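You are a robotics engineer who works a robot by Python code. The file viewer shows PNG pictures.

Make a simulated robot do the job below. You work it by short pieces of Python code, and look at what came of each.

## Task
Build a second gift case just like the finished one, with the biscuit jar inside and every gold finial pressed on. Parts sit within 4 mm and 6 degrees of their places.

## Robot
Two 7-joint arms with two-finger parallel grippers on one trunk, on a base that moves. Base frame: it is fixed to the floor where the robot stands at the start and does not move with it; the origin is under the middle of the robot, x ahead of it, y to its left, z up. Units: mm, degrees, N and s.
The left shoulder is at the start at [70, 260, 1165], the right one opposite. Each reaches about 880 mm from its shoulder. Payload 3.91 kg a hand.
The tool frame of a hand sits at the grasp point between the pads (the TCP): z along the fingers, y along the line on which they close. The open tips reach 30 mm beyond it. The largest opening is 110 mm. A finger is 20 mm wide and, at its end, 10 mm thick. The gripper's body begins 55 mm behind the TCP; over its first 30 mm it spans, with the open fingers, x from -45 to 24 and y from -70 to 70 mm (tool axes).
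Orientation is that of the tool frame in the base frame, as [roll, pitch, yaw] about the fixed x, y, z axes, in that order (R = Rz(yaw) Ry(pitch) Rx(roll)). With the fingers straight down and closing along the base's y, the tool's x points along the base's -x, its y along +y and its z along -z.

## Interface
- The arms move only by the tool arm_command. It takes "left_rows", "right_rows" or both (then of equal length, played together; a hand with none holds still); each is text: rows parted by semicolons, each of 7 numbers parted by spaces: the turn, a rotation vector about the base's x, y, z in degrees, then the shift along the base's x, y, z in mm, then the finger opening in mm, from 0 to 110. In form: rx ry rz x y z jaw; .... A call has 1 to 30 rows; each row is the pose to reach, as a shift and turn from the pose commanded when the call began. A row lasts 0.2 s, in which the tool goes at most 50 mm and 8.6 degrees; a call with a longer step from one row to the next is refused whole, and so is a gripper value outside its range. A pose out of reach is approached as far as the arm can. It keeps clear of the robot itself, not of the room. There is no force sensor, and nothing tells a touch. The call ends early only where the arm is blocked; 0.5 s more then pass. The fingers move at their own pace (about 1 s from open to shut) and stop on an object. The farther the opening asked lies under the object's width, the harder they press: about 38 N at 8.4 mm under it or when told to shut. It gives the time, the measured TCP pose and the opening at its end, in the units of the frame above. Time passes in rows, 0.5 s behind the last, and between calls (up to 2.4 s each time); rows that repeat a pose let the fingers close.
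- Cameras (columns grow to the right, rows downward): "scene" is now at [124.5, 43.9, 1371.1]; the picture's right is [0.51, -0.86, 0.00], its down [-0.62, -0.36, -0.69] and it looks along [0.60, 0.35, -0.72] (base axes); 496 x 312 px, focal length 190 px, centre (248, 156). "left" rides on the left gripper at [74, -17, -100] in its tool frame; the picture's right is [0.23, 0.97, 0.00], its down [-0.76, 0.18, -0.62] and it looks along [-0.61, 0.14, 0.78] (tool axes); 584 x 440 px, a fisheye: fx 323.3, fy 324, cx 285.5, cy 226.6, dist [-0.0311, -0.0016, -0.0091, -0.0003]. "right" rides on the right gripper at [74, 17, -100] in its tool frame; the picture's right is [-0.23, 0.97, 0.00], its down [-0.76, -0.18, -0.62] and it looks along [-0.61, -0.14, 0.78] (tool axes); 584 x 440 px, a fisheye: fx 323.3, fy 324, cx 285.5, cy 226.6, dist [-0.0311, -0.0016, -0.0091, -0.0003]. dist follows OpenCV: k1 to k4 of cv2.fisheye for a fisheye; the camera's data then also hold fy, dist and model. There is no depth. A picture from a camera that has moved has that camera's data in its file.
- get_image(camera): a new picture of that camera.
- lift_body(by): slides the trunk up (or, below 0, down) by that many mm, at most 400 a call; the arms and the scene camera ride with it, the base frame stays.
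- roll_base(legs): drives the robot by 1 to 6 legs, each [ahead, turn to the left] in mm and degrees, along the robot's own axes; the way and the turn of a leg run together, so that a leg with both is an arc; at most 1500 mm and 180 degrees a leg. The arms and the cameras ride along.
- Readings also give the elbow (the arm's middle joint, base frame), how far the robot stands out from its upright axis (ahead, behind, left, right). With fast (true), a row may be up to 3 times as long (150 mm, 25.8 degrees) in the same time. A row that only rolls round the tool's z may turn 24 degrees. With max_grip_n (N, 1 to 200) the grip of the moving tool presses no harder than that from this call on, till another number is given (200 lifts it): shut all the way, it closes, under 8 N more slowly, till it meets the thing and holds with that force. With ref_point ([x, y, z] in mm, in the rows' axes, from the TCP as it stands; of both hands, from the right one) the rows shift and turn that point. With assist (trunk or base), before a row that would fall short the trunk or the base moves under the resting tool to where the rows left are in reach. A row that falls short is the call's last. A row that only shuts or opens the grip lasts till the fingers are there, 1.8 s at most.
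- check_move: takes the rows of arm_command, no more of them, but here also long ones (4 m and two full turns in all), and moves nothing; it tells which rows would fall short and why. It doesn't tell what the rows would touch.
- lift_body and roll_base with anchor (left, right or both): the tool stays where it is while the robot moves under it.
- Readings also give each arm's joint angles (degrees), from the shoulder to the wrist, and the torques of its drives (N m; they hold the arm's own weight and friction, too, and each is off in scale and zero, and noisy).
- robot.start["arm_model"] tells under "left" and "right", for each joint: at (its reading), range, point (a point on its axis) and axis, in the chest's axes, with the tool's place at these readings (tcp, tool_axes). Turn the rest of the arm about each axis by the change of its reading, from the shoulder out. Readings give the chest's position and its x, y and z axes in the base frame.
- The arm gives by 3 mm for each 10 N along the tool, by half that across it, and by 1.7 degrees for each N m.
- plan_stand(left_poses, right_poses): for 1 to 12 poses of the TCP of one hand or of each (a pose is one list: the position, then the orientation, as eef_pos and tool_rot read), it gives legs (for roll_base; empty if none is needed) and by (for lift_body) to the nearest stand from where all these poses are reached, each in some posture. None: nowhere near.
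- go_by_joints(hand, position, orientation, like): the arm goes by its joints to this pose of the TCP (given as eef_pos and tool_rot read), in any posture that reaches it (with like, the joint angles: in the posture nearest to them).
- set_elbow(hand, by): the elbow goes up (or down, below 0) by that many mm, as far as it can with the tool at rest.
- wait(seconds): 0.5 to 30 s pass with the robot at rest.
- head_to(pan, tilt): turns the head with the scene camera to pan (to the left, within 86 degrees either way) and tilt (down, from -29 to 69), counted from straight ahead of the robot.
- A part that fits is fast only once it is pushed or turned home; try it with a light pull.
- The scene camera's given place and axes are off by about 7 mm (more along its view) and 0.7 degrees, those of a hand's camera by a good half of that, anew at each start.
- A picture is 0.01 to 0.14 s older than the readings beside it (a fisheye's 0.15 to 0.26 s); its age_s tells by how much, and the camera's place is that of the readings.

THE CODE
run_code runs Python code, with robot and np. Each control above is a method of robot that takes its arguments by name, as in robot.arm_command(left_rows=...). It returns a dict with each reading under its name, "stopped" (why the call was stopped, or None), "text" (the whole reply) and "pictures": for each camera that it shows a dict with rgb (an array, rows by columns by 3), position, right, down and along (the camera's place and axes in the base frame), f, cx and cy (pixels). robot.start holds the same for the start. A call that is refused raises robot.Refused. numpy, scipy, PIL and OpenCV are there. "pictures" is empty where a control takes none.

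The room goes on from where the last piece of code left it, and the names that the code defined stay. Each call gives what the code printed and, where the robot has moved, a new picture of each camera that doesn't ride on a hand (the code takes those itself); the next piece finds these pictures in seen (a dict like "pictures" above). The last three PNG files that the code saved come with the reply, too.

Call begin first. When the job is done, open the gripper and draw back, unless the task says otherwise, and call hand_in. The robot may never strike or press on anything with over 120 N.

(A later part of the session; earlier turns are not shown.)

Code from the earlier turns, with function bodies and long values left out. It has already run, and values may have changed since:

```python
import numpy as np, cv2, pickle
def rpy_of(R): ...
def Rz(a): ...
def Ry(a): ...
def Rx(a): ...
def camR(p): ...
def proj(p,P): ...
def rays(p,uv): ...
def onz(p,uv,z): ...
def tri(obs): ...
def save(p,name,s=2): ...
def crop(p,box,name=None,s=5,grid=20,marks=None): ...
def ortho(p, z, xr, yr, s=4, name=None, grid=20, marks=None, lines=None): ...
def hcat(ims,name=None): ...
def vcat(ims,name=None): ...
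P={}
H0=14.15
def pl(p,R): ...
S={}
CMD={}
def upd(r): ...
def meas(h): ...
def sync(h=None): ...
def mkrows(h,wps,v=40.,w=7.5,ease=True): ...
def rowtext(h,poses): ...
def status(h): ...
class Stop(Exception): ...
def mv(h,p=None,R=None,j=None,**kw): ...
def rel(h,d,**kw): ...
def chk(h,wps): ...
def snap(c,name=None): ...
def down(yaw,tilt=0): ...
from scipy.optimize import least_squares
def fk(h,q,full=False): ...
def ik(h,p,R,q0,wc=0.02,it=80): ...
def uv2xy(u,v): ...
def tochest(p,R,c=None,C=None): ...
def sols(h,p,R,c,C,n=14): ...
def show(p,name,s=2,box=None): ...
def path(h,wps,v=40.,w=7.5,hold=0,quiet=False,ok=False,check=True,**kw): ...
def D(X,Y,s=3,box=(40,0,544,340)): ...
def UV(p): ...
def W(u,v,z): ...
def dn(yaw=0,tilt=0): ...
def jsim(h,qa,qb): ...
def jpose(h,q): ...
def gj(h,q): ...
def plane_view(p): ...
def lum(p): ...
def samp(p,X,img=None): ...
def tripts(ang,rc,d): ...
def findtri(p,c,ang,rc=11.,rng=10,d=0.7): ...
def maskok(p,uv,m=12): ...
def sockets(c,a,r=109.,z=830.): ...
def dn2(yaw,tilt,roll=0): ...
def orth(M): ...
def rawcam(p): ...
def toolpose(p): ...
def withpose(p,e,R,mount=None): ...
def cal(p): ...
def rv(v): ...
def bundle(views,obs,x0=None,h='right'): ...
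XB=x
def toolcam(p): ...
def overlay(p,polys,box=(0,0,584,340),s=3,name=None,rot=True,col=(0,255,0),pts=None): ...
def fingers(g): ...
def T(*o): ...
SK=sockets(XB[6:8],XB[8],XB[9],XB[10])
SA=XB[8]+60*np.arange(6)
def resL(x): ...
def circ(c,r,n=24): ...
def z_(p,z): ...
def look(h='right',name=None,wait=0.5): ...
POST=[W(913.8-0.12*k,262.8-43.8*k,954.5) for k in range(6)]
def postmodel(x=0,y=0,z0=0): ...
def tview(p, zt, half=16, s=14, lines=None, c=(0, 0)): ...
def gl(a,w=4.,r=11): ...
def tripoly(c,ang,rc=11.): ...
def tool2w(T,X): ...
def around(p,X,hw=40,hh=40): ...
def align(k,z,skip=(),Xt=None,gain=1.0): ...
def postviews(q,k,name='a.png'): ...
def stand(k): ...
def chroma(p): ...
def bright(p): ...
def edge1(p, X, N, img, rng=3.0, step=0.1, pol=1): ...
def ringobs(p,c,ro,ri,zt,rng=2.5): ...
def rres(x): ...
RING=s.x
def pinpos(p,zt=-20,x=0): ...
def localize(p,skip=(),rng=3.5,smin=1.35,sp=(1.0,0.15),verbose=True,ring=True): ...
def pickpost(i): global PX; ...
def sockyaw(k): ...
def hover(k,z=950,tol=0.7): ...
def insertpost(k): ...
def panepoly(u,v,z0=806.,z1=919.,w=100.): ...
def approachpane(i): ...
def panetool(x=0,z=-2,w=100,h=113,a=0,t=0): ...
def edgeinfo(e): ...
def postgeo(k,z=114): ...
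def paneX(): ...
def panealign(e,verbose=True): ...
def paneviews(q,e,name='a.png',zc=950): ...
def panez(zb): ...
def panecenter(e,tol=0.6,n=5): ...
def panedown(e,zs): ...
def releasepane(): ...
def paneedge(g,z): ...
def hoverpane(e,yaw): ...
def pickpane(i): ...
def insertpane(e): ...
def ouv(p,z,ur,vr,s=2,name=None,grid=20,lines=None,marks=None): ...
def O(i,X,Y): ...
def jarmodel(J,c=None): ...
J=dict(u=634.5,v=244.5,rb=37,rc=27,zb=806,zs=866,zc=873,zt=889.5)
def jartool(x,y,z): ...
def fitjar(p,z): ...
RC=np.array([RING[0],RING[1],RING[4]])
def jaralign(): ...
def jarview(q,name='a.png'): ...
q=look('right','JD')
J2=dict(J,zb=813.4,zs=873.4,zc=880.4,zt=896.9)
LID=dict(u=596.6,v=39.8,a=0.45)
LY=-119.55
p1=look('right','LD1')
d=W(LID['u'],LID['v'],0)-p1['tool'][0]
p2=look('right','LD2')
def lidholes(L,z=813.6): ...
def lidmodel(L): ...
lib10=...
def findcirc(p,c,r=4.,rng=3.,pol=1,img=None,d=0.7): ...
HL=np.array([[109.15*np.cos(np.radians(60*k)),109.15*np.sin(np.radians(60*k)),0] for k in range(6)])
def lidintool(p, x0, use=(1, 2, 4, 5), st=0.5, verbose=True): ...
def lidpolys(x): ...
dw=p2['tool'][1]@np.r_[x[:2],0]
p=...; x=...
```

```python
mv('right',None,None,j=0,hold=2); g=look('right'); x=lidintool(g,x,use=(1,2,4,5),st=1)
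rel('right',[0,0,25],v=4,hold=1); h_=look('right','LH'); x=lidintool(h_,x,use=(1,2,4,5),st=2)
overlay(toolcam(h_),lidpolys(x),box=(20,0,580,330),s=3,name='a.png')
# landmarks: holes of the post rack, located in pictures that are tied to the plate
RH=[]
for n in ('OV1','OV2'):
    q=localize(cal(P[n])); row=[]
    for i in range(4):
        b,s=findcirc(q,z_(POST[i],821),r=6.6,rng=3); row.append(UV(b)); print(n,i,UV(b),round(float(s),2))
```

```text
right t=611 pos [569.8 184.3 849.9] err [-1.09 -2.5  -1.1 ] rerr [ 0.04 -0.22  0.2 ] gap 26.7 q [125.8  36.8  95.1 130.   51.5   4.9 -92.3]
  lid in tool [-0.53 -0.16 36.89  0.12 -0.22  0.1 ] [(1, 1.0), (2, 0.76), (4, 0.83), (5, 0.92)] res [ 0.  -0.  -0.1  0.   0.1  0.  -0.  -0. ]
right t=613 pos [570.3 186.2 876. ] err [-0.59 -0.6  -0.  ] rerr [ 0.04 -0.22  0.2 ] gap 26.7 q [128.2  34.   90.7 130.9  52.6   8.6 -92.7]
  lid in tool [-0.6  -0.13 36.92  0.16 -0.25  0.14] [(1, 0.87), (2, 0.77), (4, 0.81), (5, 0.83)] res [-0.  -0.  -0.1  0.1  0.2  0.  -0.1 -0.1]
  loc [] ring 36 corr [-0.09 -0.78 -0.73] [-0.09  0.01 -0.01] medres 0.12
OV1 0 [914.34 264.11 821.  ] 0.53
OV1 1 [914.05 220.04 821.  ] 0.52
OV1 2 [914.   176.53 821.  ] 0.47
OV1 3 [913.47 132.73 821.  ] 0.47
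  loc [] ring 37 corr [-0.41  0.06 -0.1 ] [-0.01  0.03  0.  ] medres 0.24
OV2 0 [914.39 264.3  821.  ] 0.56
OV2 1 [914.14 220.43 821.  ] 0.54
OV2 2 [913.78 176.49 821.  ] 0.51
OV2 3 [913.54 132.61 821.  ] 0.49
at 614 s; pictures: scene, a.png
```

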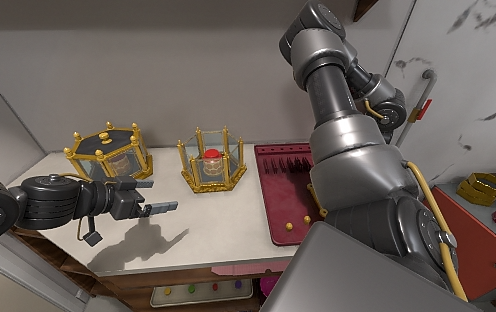

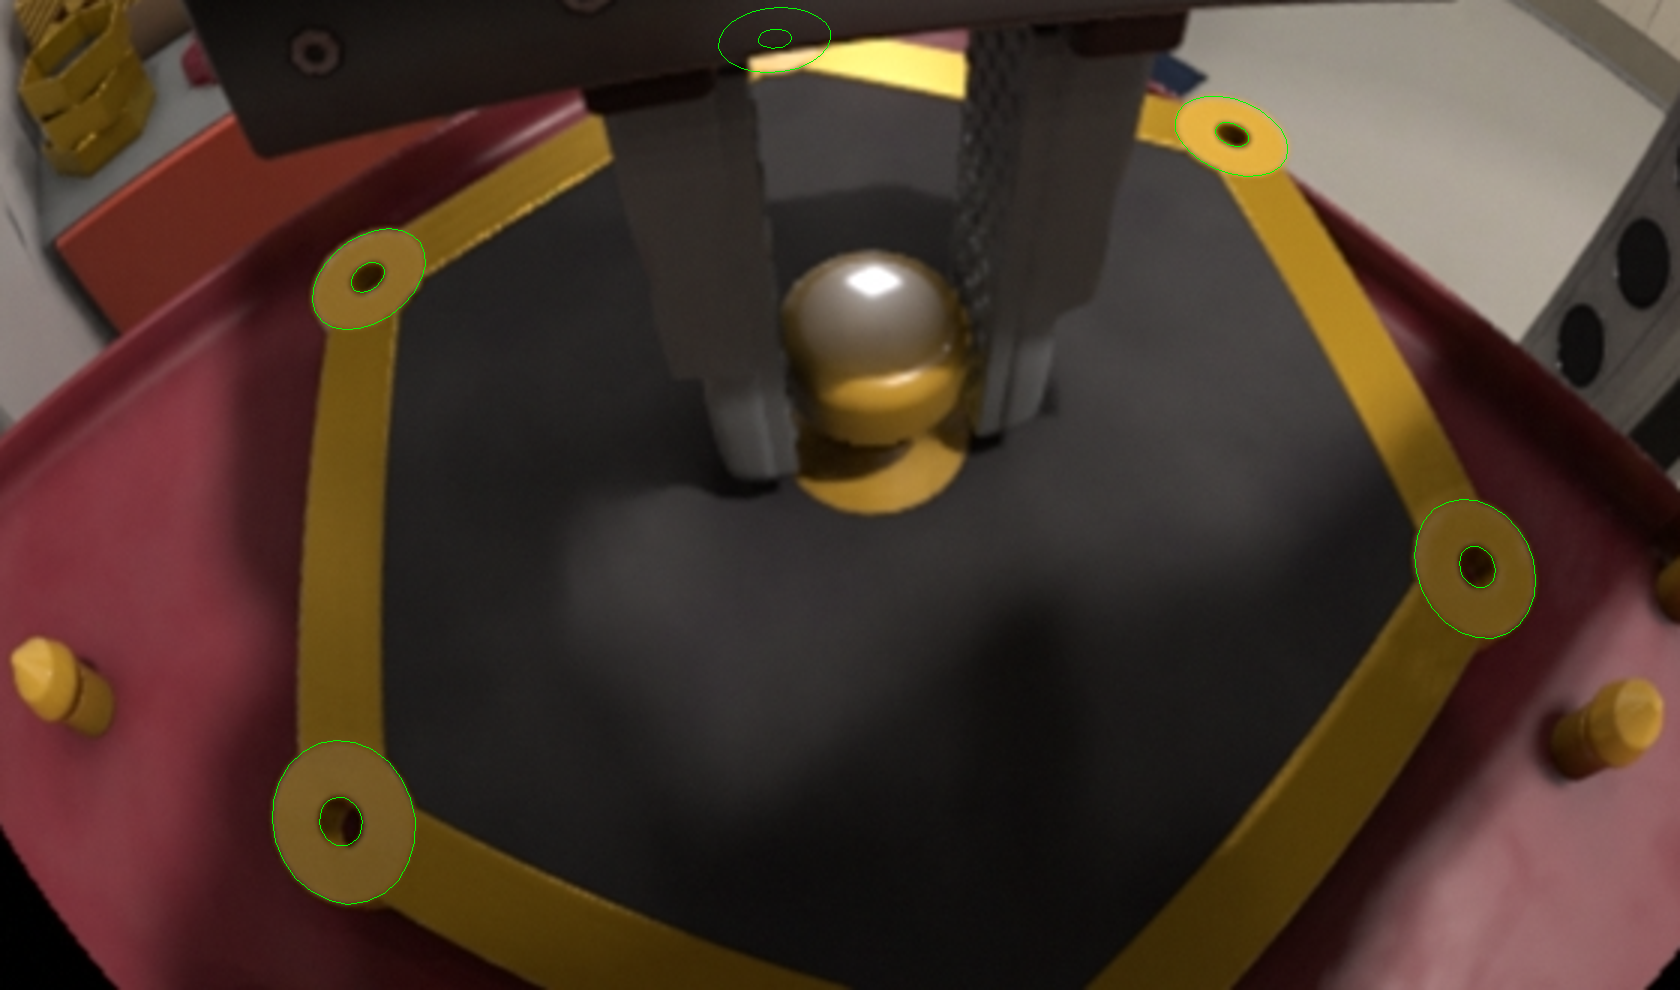

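```python
RH=[W(914.37,264.2,821),W(914.1,220.25,821),W(913.85,176.45,821),W(913.5,132.65,821)]
LX=x.copy(); CC=np.array([XB[6],XB[7],0])
yawL=(SA[0]-H0)-120+LX[5]   # tool z points down, so a positive turn of the lid in the tool is a negative yaw
RL=dn(yawL); print(yawL)
path('right',[(z_(CMD['right'][0],1040),None),(z_(CC,1040),RL)],v=25,w=4,hold=2)
def lidalign():
    global LX
    p=look('right'); LX=lidintool(p,LX,use=(1,2,4,5),st=2); e_,R_=p['tool']; ob=[]
    for h in RH:
        if not maskok(p,proj(p,h)[0]): continue
        b,s=findcirc(p,h,r=6.6,rng=3)
        if s>.4: ob.append((h,proj(p,b)[0],UV(b-h)[:2].round(1)))
    f=lambda x:np.r_[np.concatenate([(proj(withpose(p,e_+x[:3],rv(x[3:])@R_),h)[0]-uv)/.5 for h,uv,_ in ob]) if ob else [],x[:3]/.7,x[3:]/.1]
    s=least_squares(f,np.zeros(6),loss='soft_l1',f_scale=2); q=withpose(p,e_+s.x[:3],rv(s.x[3:])@R_)
    Hw=tool2w(q['tool'],HL@rv(LX[3:]).T+LX[:3]); cen=Hw.mean(0); d=CC-cen
    ang=np.degrees(np.arctan2(*(Hw[0]-Hw[3])[1::-1])); da=(ang-SA[0]+30)%60-30
    print('  marks',[o[2] for o in ob],'corr',UV(s.x[:3]),'\n  lid err uv',UV(-d)[:2],'turn %.2f'%da,'top z',Hw[:,2].round(1),'lag %.1f'%(q['tool'][0][2]-CMD['right'][0][2]))
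    return q,d,da,Hw
q,d,da,Hw=lidalign()
overlay(q,[circ(h,6.6) for h in RH]+[circ(h,4) for h in Hw],box=(20,0,580,330),s=3,name='a.png')
l=look('left',wait=0); overlay(l,[circ(h,13.5) for h in Hw]+[circ(SK[i]+[0,0,132],2.5) for i in range(6)],box=(200,150,460,310),s=6,name='b.png')
```

```text
-148.9752051171069
right t=620 pos [ 660.4  661.4 1038.9] err [-0.4  -1.65 -1.1 ] rerr [-0.21 -0.07  0.23] gap 26.7 q [129.1   2.1 130.5  69.9  64.3  50.6  35. ]
  lid in tool [-0.7  -0.12 36.89  0.17 -0.09  0.19] [(1, 0.54), (2, 0.88), (4, 0.81), (5, 0.84)] res [ 0.1 -0.2 -0.3  0.1  0.2  0.1 -0.  -0.1]
  marks [array([ 0.5, -0.9]), array([ 0.7, -0.9]), array([ 0.7, -1.1]), array([ 0.9, -1.2])] corr [-0.28  0.27 -0.25] 
  lid err uv [-1.92 -1.85] turn 0.06 top z [1000.7 1000.9 1001.3 1001.5 1001.3 1000.9] lag -2.0
at 620 s; pictures: scene, a.png, b.png
```

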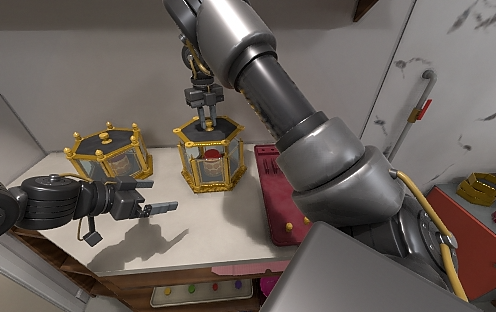

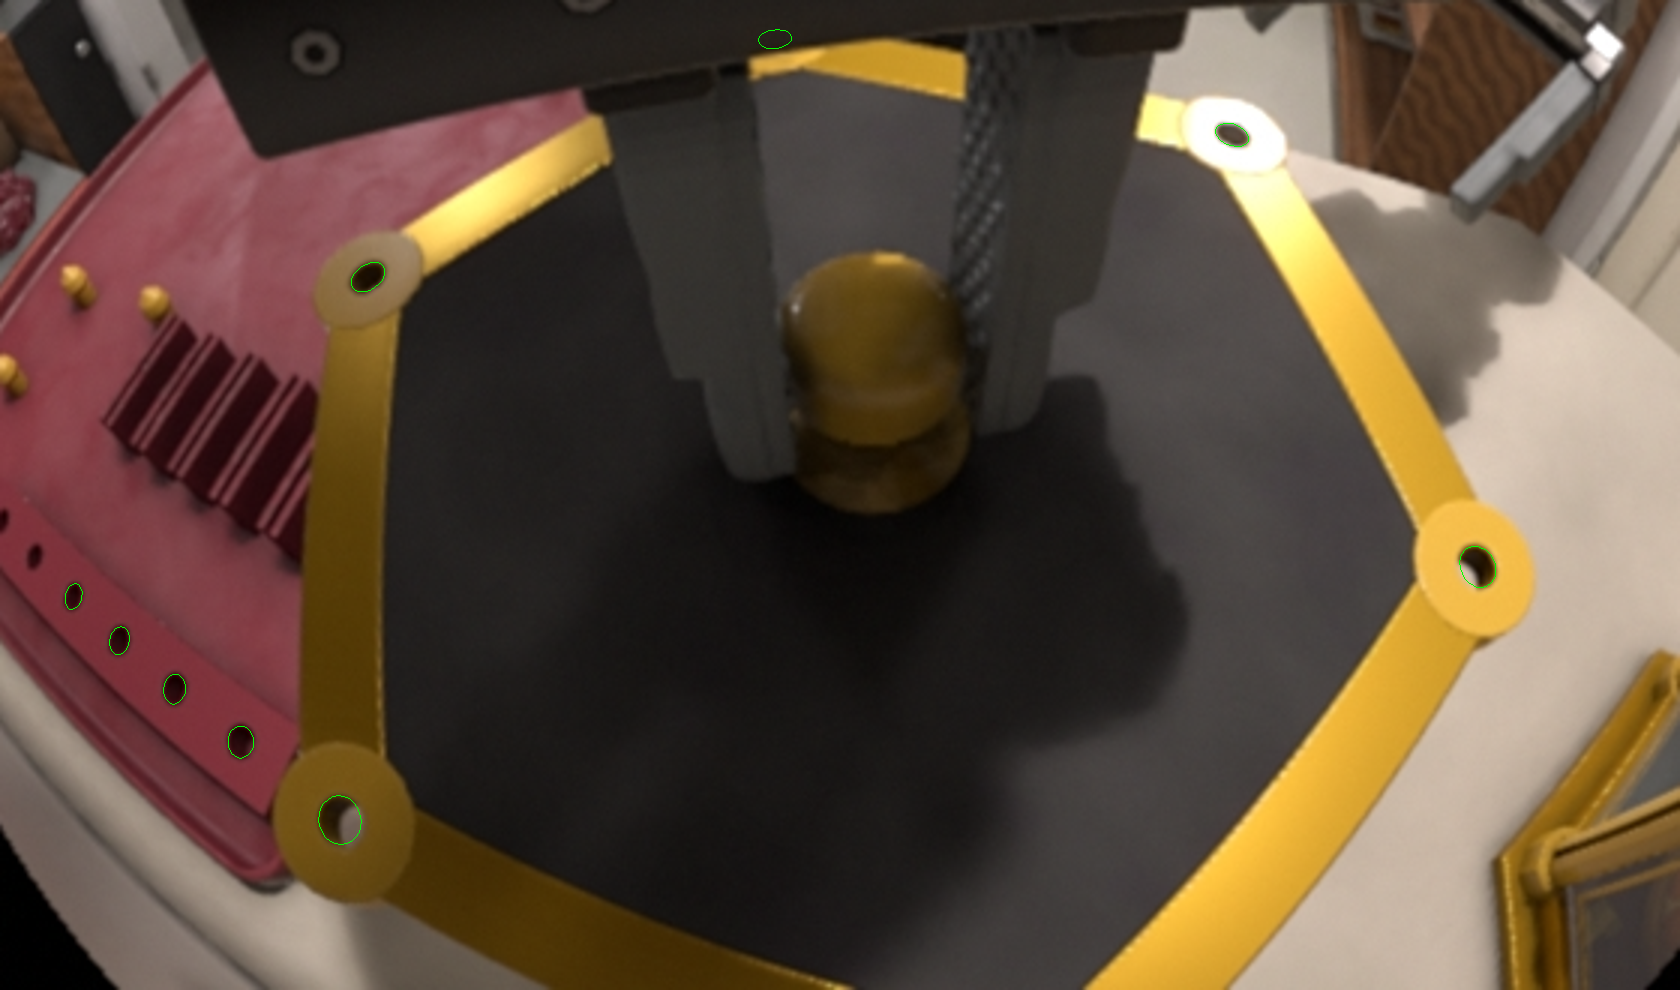

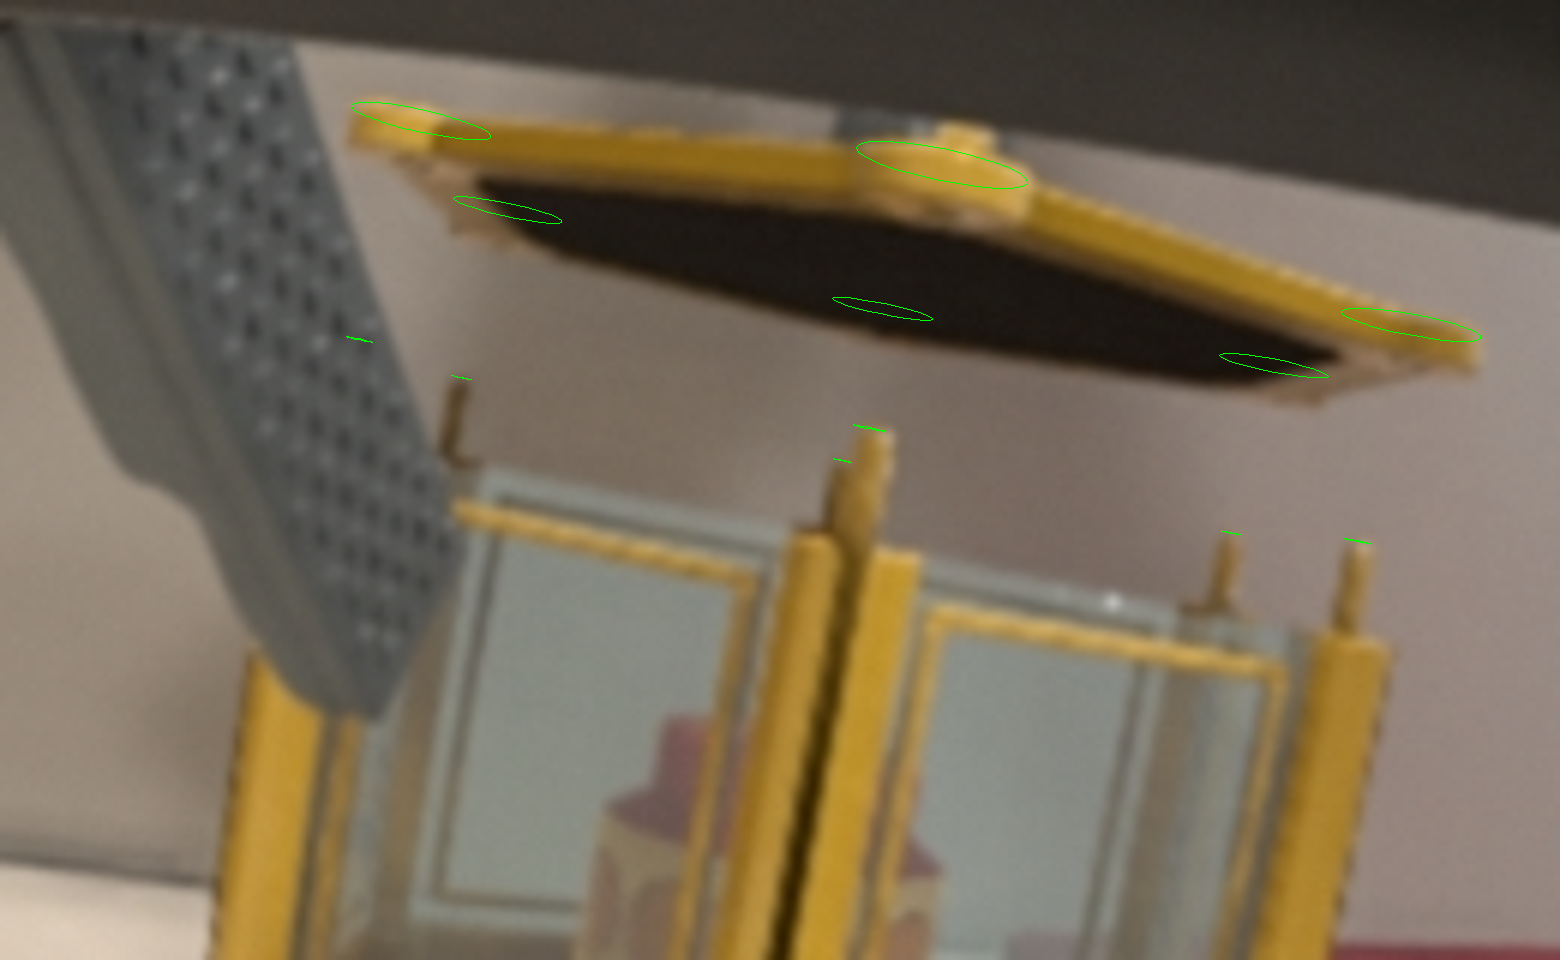

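```python
mv('right',z_(CMD['right'][0]+d*.65,1009),v=8,hold=1,quiet=True)
for it in range(5):
    q,d,da,Hw=lidalign()
    if np.hypot(d[0],d[1])<.6: break
    rel('right',[d[0]*.65,d[1]*.65,0],hold=1,quiet=True)
l=look('left',wait=0); show(l,'b.png',s=7,box=(200,170,420,290))
```

```text
lid in tool [-0.65 -0.12 36.84  0.14 -0.11  0.18] [(1, 0.56), (2, 0.89), (4, 0.79), (5, 0.84)] res [ 0.1 -0.1 -0.2  0.1  0.2  0.1 -0.  -0.1]
  marks [array([ 0.6, -0. ]), array([0.8, 0.2]), array([0.7, 0. ]), array([ 1.1, -0.3])] corr [-0.38 -0.02 -0.02] 
  lid err uv [-1.4  -0.03] turn 0.17 top z [970.4 970.7 971.2 971.4 971.1 970.6] lag -1.3
  lid in tool [-0.67 -0.13 36.92  0.14 -0.14  0.16] [(1, 0.58), (2, 0.89), (4, 0.8), (5, 0.84)] res [ 0.  -0.1 -0.2  0.1  0.3  0.1 -0.1 -0.1]
  marks [array([1. , 0.2]), array([1.3, 0.1]), array([ 1.2, -0.2]), array([ 1.6, -0.2])] corr [-0.6  -0.05 -0.03] 
  lid err uv [0.15 0.47] turn 0.10 top z [971.1 971.3 971.8 972.  971.7 971.3] lag -0.6
at 623 s; pictures: scene, b.png
```

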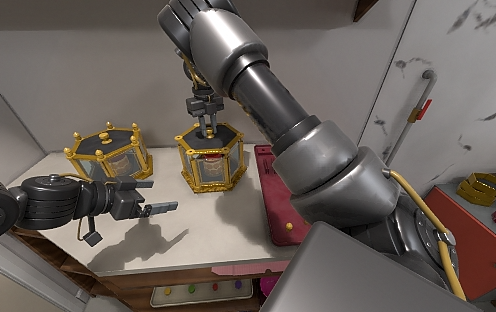

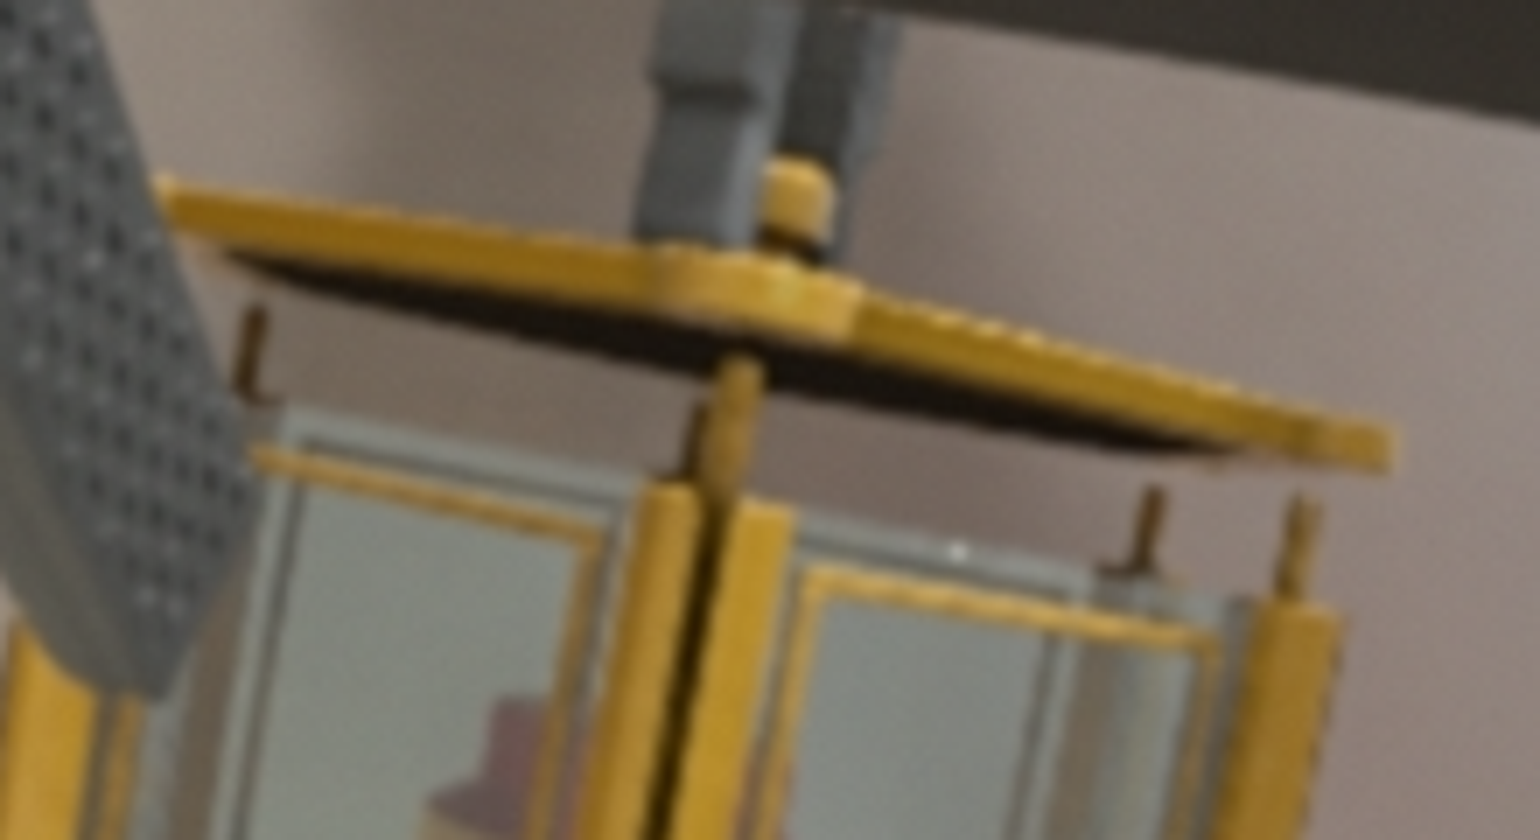

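```python
for z in (1003,998,993,988,984.5):
    mv('right',z_(CMD['right'][0]+np.clip(d*.5,-.7,.7),z),v=2,hold=1,quiet=True); q,d,da,Hw=lidalign()
    if q['tool'][0][2]-z>2.8 or np.abs(LX[3:5]).max()>1.2: break
overlay(q,[],box=(20,0,580,330),s=3,name='a.png')
l=look('left',wait=0); show(l,'b.png',s=7,box=(200,170,420,290))
```

```text
lid in tool [-0.6  -0.27 36.99  0.11 -0.25  0.12] [(1, 0.79), (2, 0.9), (4, 0.78), (5, 0.85)] res [ 0.1 -0.1 -0.2  0.1  0.2  0.1 -0.  -0.1]
  marks [array([ 0.7, -0.3]), array([ 1. , -0.2]), array([ 0.8, -0.5]), array([ 1.3, -0.4])] corr [-0.43  0.07 -0.11] 
  lid err uv [-1.5  -0.14] turn 0.21 top z [964.5 965.  965.7 966.  965.6 964.8] lag -0.8
  lid in tool [-0.58 -0.15 37.28  0.17 -0.24  0.15] [(1, 0.89), (2, 0.85), (4, 0.69), (5, 0.96)] res [-0.1  0.1  0.1  0.   0.2 -0.  -0.2 -0.1]
  marks [array([ 0.9, -0.8]), array([ 1. , -0.9]), array([ 1.3, -0.9]), array([ 1.3, -0.9])] corr [-0.55  0.21 -0.24] 
  lid err uv [ 0.09 -0.39] turn 0.14 top z [959.2 959.6 960.3 960.7 960.4 959.6] lag -0.7
  lid in tool [-0.7  -0.15 36.94  0.15 -0.12  0.19] [(1, 0.69), (2, 0.72), (4, 0.66), (5, 0.72)] res [ 0.  -0.1 -0.1  0.1  0.2  0.  -0.1 -0.1]
  marks [array([ 0.7, -0.6]), array([ 0.8, -0.5]), array([ 0.9, -0.8])] corr [-0.39  0.14 -0.17] 
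  lid err uv [ 0.23 -0.37] turn 0.12 top z [956.1 956.3 956.8 957.  956.8 956.4] lag 0.5
  lid in tool [-0.62 -0.3  37.05  0.18 -0.39  0.13] [(1, 0.58), (2, 0.7), (4, 0.7), (5, 0.77)] res [-0.1  0.1  0.1 -0.   0.1 -0.  -0.1 -0. ]
  marks [array([ 0.4, -0.6]), array([ 0.6, -0.6]), array([ 0.7, -0.8])] corr [-0.25  0.16 -0.18] 
  lid err uv [-0.71 -0.16] turn 0.21 top z [949.8 950.2 951.  951.5 951.1 950.2] lag -0.3
  lid in tool [-0.59 -0.28 37.06  0.15 -0.28  0.13] [(1, 0.59), (2, 0.7), (4, 0.71), (5, 0.76)] res [-0.  -0.  -0.   0.   0.1  0.  -0.  -0. ]
  marks [array([ 0.7, -0.9]), array([ 0.9, -0.9]), array([ 0.9, -0.9])] corr [-0.4   0.23 -0.26] 
  lid err uv [-0.2  -0.01] turn 0.21 top z [948.6 948.8 949.3 949.6 949.4 948.9] lag 1.6
at 631 s; pictures: scene, a.png, b.png
```

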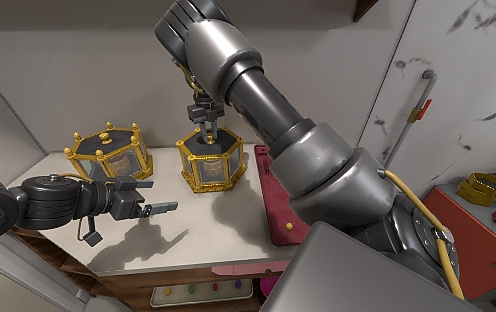

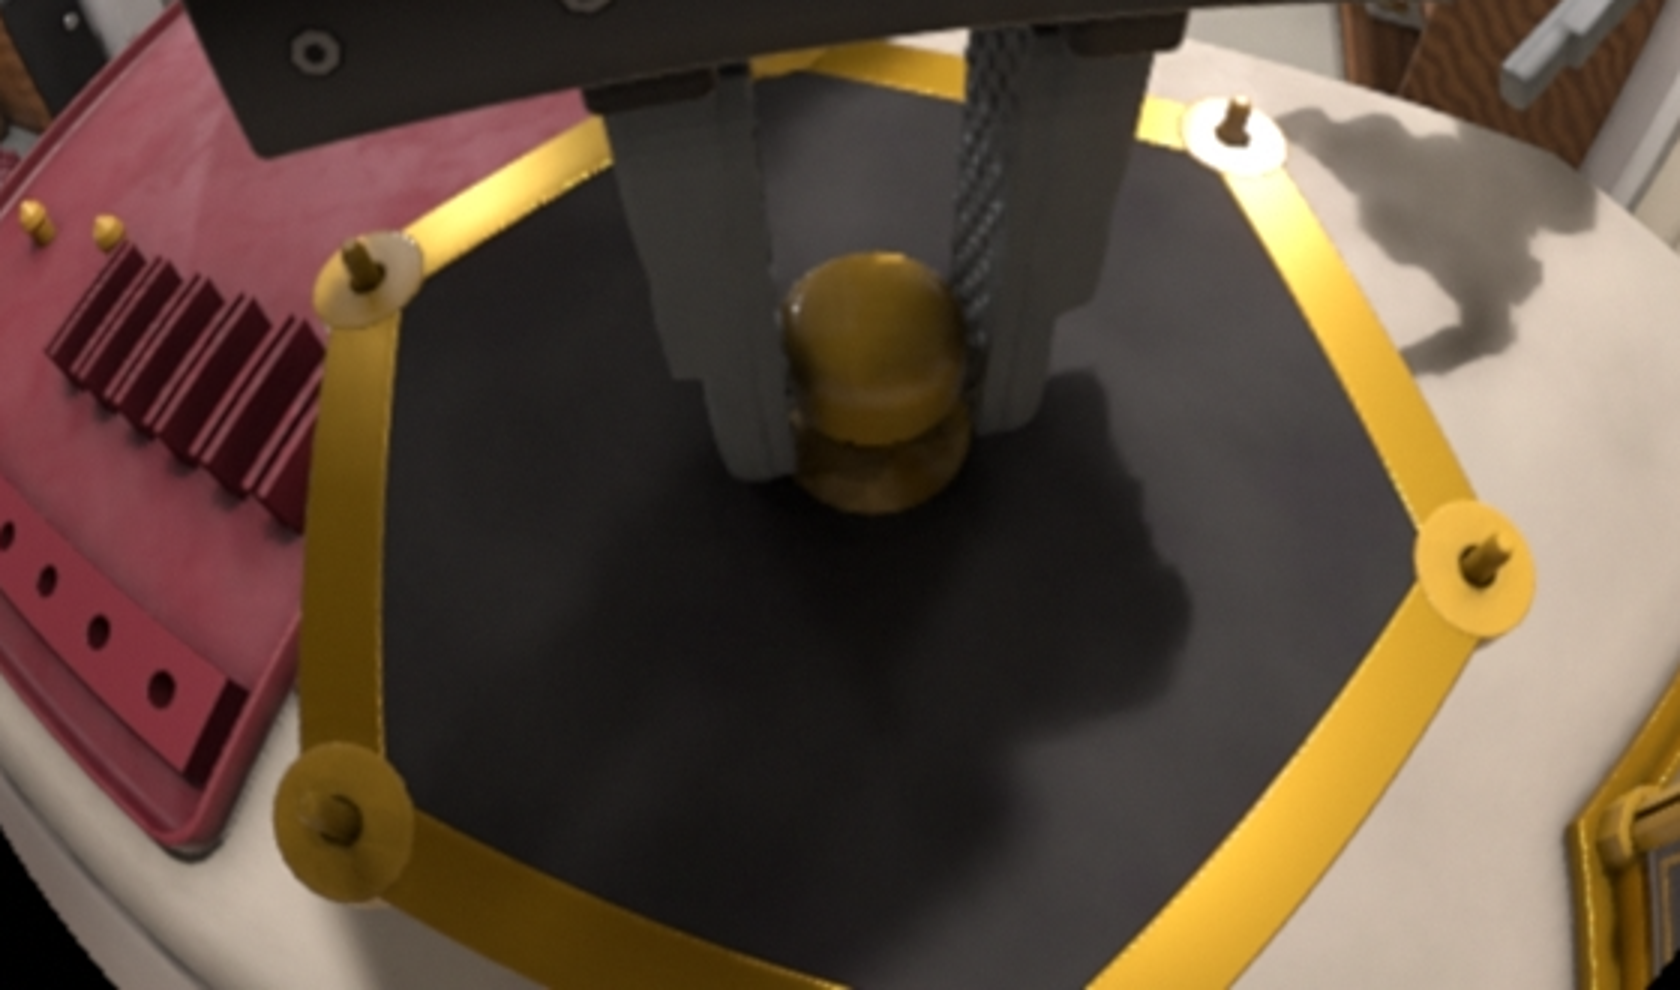

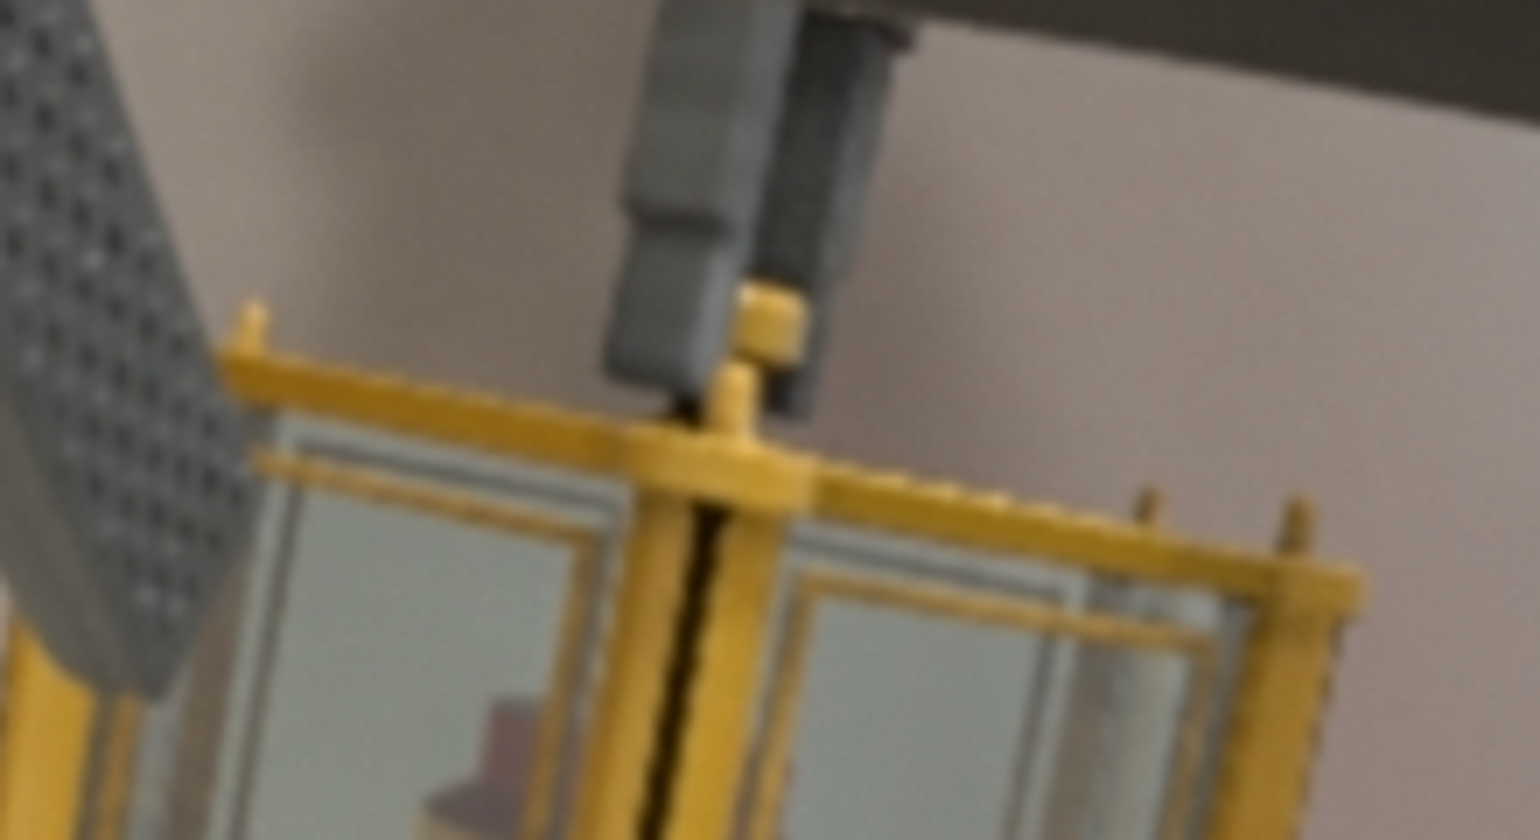

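```python
mv('right',z_(CMD['right'][0],981.5),v=2,hold=1,quiet=True); q,d,da,Hw=lidalign()
mv('right',z_(CMD['right'][0],985.5),v=2,quiet=True)
mv('right',None,None,j=45,hold=1,quiet=True)
mv('right',z_(CMD['right'][0],1060),v=15,quiet=True)
mv('right',CMD['right'][0]+RL@np.array([40,0,-20.]),None,j=110,hold=2)
q=look('right','LON')
overlay(q,[circ(SK[i]+[0,0,132],2.5) for i in range(6)]+[circ(z_(SK[i],949),13.5) for i in range(6)],box=(80,0,520,300),s=4,name='a.png')
# finial geometry from the pictures near the lid and from the finished case
a,b,c_=[cal(P[n]) for n in ('RF1','RF2','RF3')]
for nm,o in [('tip near',[(a,D(708,458)),(b,D(545,298))]),('tip right',[(a,D(993,348)),(b,D(877,242)),(c_,D(679,383))]),('tip br',[(a,D(924,274)),(b,D(859,229)),(c_,D(728,279))]),('tip back',[(a,D(709,275)),(b,D(670,254)),(c_,D(550,264))]),('socket',[(a,D(1383,708)),(b,D(1364,648)),(c_,D(1160,836))])]:
    print(nm,tri(o))
```

```text
lid in tool [-0.61 -0.21 36.99  0.19 -0.23  0.15] [(1, 0.59), (2, 0.7), (4, 0.71), (5, 0.77)] res [-0.1  0.1  0.2 -0.   0.1 -0.  -0.1 -0.1]
  marks [array([-0.6, -0.5]), array([-0.1, -0.6]), array([-0.1, -0.8])] corr [ 0.21  0.16 -0.14] 
  lid err uv [-1.26  0.12] turn 0.22 top z [948.6 948.7 949.  949.1 948.9 948.7] lag 4.3
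right t=636 pos [ 688.3  689.8 1079. ] err [-3.26 -3.82 -1.  ] rerr [ 0.21 -0.35  0.22] gap 110.2 q [127.8  13.7 146.6  46.9  66.   69.9  47.7]
tip near (array([511.11, 978.61, 978.5 ]), array([0.15, 0.15]))
tip right (array([608.46, 927.13, 978.28]), array([0.99, 2.95, 2.19]))
tip br (array([699.74, 986.17, 979.34]), array([0.42, 1.13, 0.77]))
tip back (array([ 690.88, 1092.49,  980.57]), array([0.69, 1.62, 1.01]))
socket (array([636.52, 769.02, 823.95]), array([0.19, 0.29, 0.1 ]))
at 637 s; pictures: scene, a.png
```

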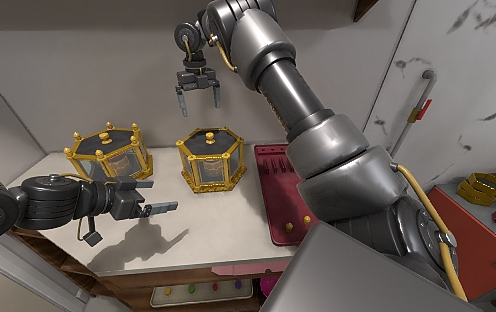

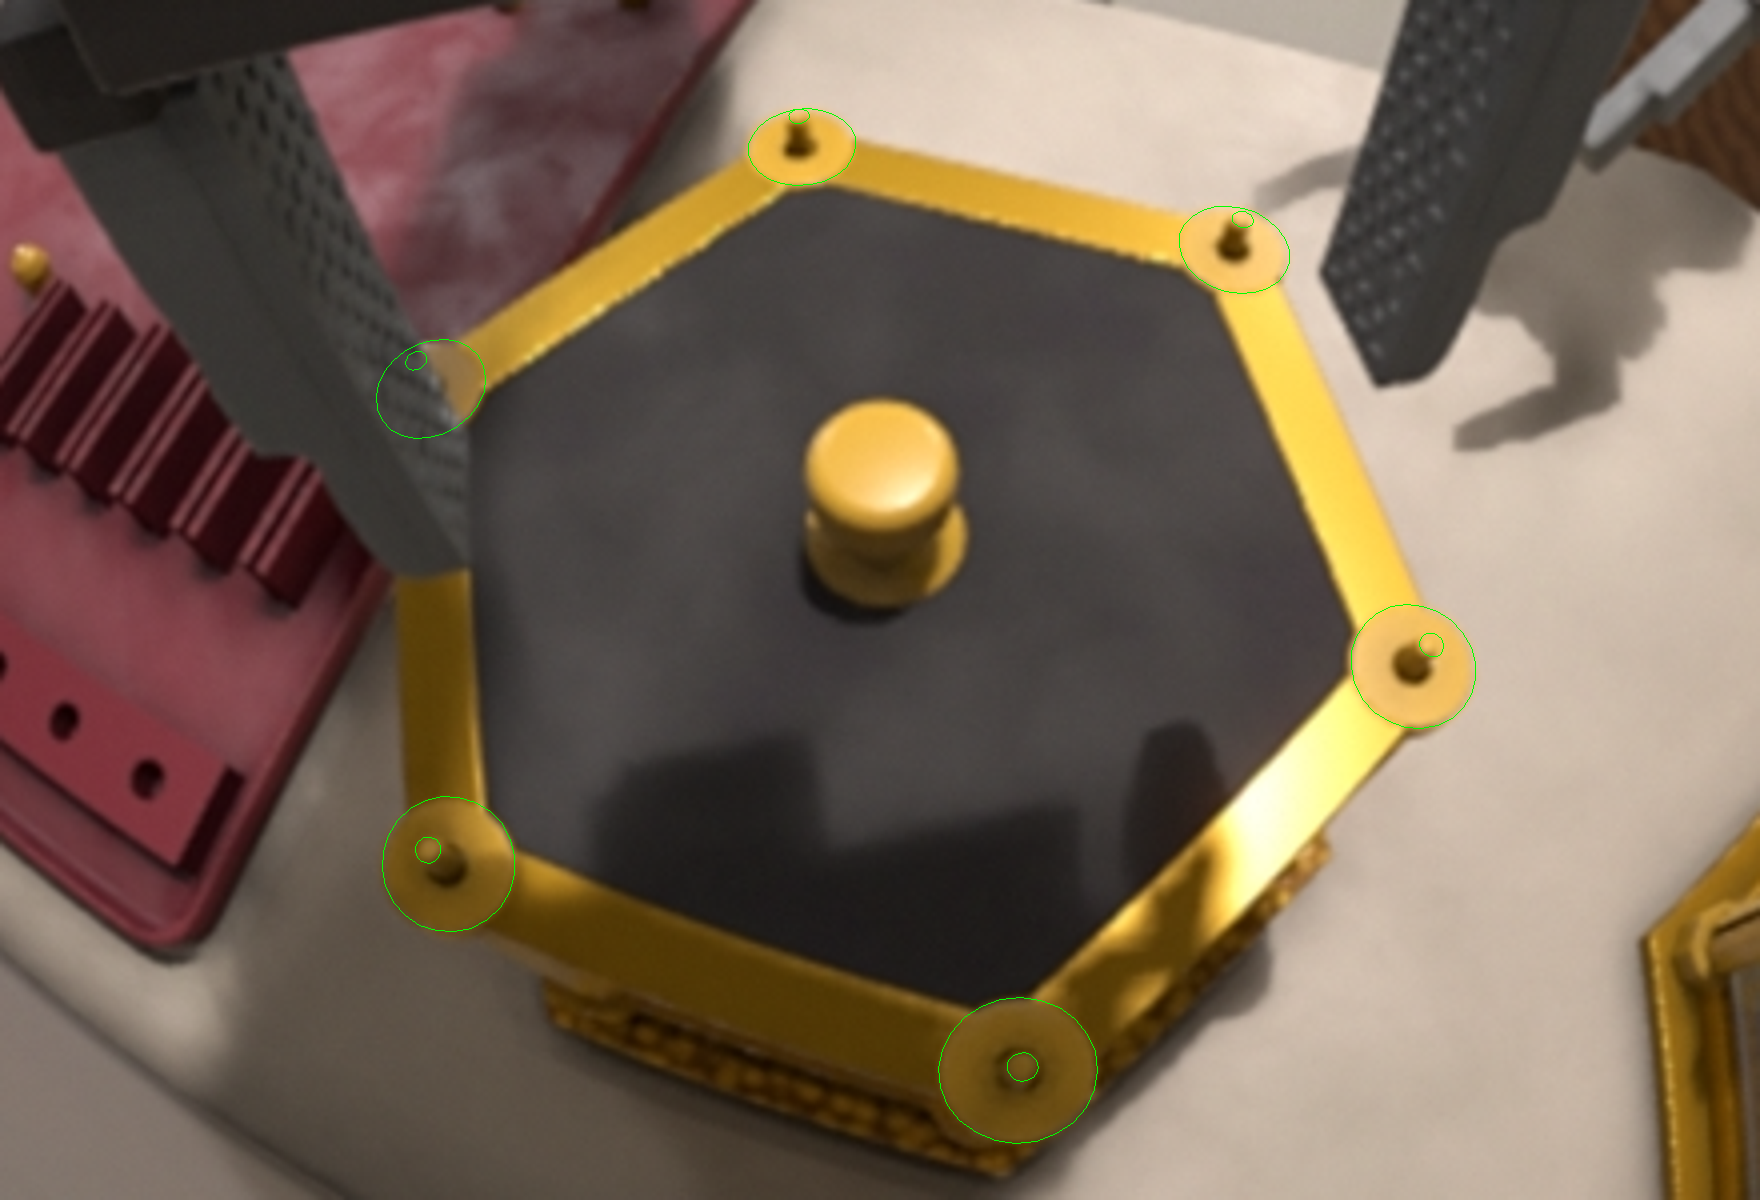

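```python
FO={'A':[O(0,349,117),O(1,937-584,110),O(2,1650-1168,174),O(3,428,645-340)],
    'B':[O(0,333,85),O(1,898-584,86),O(2,1614-1168,140),O(3,443,588-340)],
    'C':[O(0,304,104),O(1,885-584,118),O(2,1605-1168,178),O(3,393,596-340)],
    'D':[O(0,121,164),O(1,721-584,289),O(3,150,522-340),O(4,823-584,604-340)],
    'E':[O(0,88,134),O(1,653-584,270),O(4,845-584,520-340)],
    'F':[O(0,55,162),O(1,637-584,323),O(3,97,463-340),O(4,786-584,494-340)]}
FIN={}
for n,o in FO.items():
    X,e=tri(o); FIN[n]=X; print(n,UV(X),e)
def finmodel(c,zb,R=np.eye(3)): 
    return [circ([0,0,z],r)@R.T+z_(c,zb) for r,z in ((7,0),(7,11),(8.7,16),(7,23),(.3,31))]
p1,p2=cal(P['LD1']),cal(P['LH'])
a=cal(P['RF2']); ft=tri([(cal(P['RF1']),D(708,458)),(a,D(545,298))])[0]
hcat([overlay(p,finmodel(c,zb),box=around(p,z_(c,zb+15),22,26),s=10) for p,c,zb in ((p1,FIN['D'],806),(p2,FIN['D'],806),(p2,FIN['C'],806),(a,ft,ft[2]-31))],'a.png')
```

```text
A [514.66 247.13 824.05] [1.26 1.04 1.04 2.24]
B [478.62 197.81 822.72] [1.47 0.44 1.86 2.33]
C [533.73 187.78 825.45] [0.62 0.18 0.92 0.92]
D [758.86  58.43 824.95] [0.65 0.83 0.91 0.25]
E [769.71 -30.69 826.28] [0.87 0.69 0.93]
F [842.12 -38.47 825.97] [0.89 0.6  0.98 0.75]
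at 637 s; pictures: a.png
```

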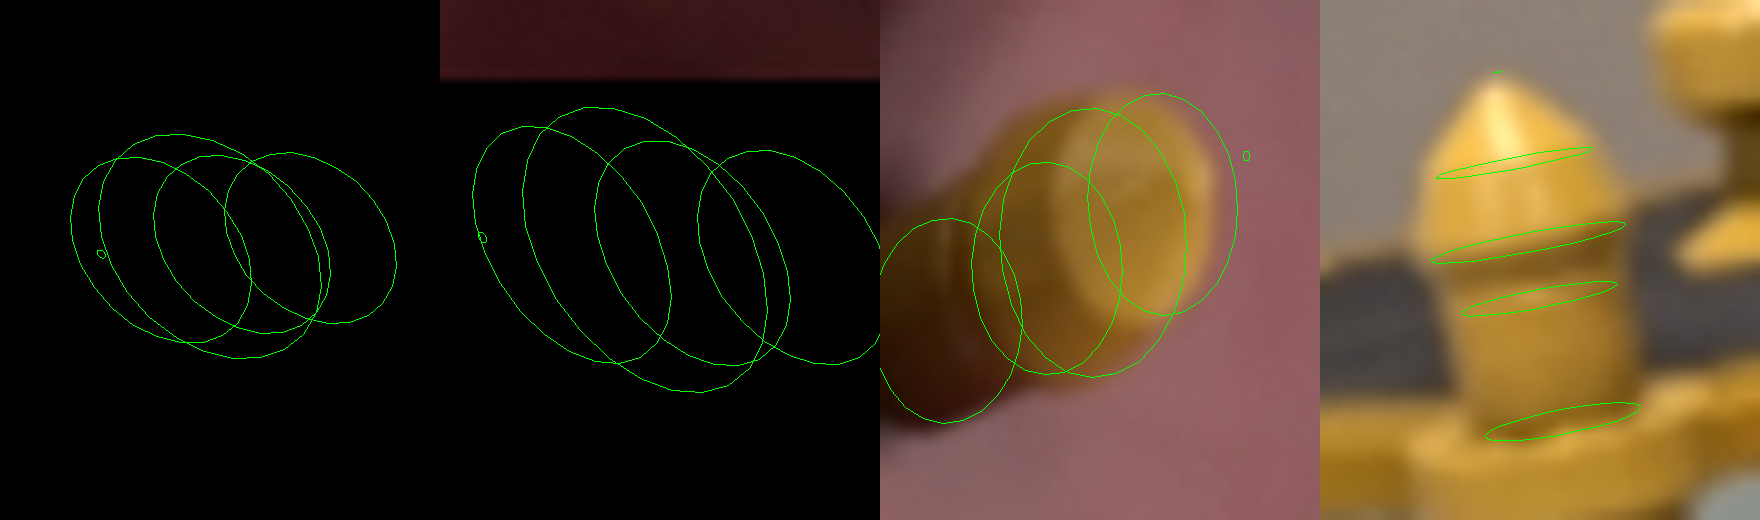

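```python
mv('right',W(740,300,1060),dn(-120),j=36,quiet=True)
r=upd(robot.roll_base(legs=[[68,0]])); print(r['stopped'],UV(S['chest position']),S['robot x, y, heading']); sync()
FY=-90
c=FIN['D']
path('right',[(z_(c,1000),dn(FY)),(z_(c,885),dn(FY))],hold=1)
f1=look('right','F1'); print(UV(f1['tool'][0]))
PROF=[(7.6,0),(7.8,11.5),(7.2,13),(9,16.5),(7.6,23.5),(0.5,31)]
def finpolys(c,R=np.eye(3),sg=1): return [circ([0,0,sg*z],r)@R.T+c for r,z in PROF]
a=overlay(f1,finpolys(z_(c,806)),box=around(f1,z_(c,820),30,36),s=10)
mv('right',CMD['right'][0]+dn(FY)@np.array([50,0,30.]),hold=1); f2=look('right','F2')
b=overlay(f2,finpolys(z_(c,806)),box=around(f2,z_(c,820),30,36),s=10)
mv('right',z_(c,885)+dn(FY)@np.array([10,0,30.]),hold=1); f3=look('right','F3')
c3=overlay(f3,finpolys(z_(c,806)),box=around(f3,z_(c,820),30,36),s=10)
hcat([a,b,c3],'a.png')
```

```text
None [ 118.62  410.77 1095.8 ] [12.0, 427.7, 59.7]
right t=644 pos [720.6 242.2 884.5] err [-0.95  0.03 -0.5 ] rerr [ 0.   -0.   -0.55] gap 35.7 q [121.1  36.9  92.6 104.   62.4  18.5 -98.9]
[757.83  58.05 884.38]
STOPPED None
right t=646 pos [706.7 291.7 865.1] err [-2.63  1.05 10.1 ] rerr [-0.05 -1.04 -0.55] gap 35.7 q [116.9  31.   98.7 109.9  60.7  13.2 -96.8]
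Traceback (most recent call last):
  File "code106", line 11, in <module>
    mv('right',CMD['right'][0]+dn(FY)@np.array([50,0,30.]),hold=1); f2=look('right','F2')
    ~~^^^^^^^^^^^^^^^^^^^^^^^^^^^^^^^^^^^^^^^^^^^^^^^^^^^^^^^^^^^^
Stop: None
at 646 s; pictures: scene
```

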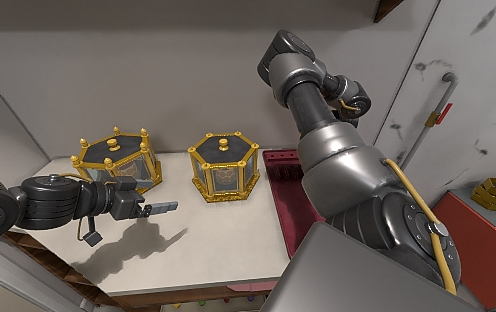

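```python
r=rel('right',[0,0,60],v=10,hold=2,ok=True); sync('right')
p=look('right','F2'); print(UV(p['tool'][0]),rpy_of(p['tool'][1]))
mv('right',W(800,150,1000),dn(-90),j=110,hold=1); p=look('right','F2b')
for i in range(2,6):
    h=W(914.4-0.27*i,264.2-43.87*i,821); b,s=findcirc(p,h,r=6.6,rng=4); print(i,UV(b-h),s)
overlay(p,[circ(W(914.4-0.27*i,264.2-43.87*i,821),6.6) for i in range(6)]+[circ(z_(FIN[n],822.5),9) for n in FIN],box=(20,0,580,330),s=3,name='a.png')
```

```text
STOPPED None
right t=648 pos [709.2 291.8 916.3] err [ 2.5  0.1 -8.8] rerr [0.15 1.07 0.5 ] gap 35.7 q [122.7  28.3  92.2 109.4  62.6  20.7 -96.8]
[758.94 109.53 915.77] [-180.     -0.05  104.15]
right t=649 pos [737.9 341.8 999.3] err [-1.16  0.78 -0.7 ] rerr [-0.27  0.24  0.05] gap 109.8 q [129.6  21.3  89.8 100.5  66.4  33.1 -83.5]
2 [-0.91  4.97  0.  ] 0.2387963
3 [-5.39 -2.56  0.  ] 0.20638227
4 [-1.8  -4.29  0.  ] 0.1667609
5 [ 3.25 -1.03  0.  ] 0.1945131
at 650 s; pictures: scene, a.png
```

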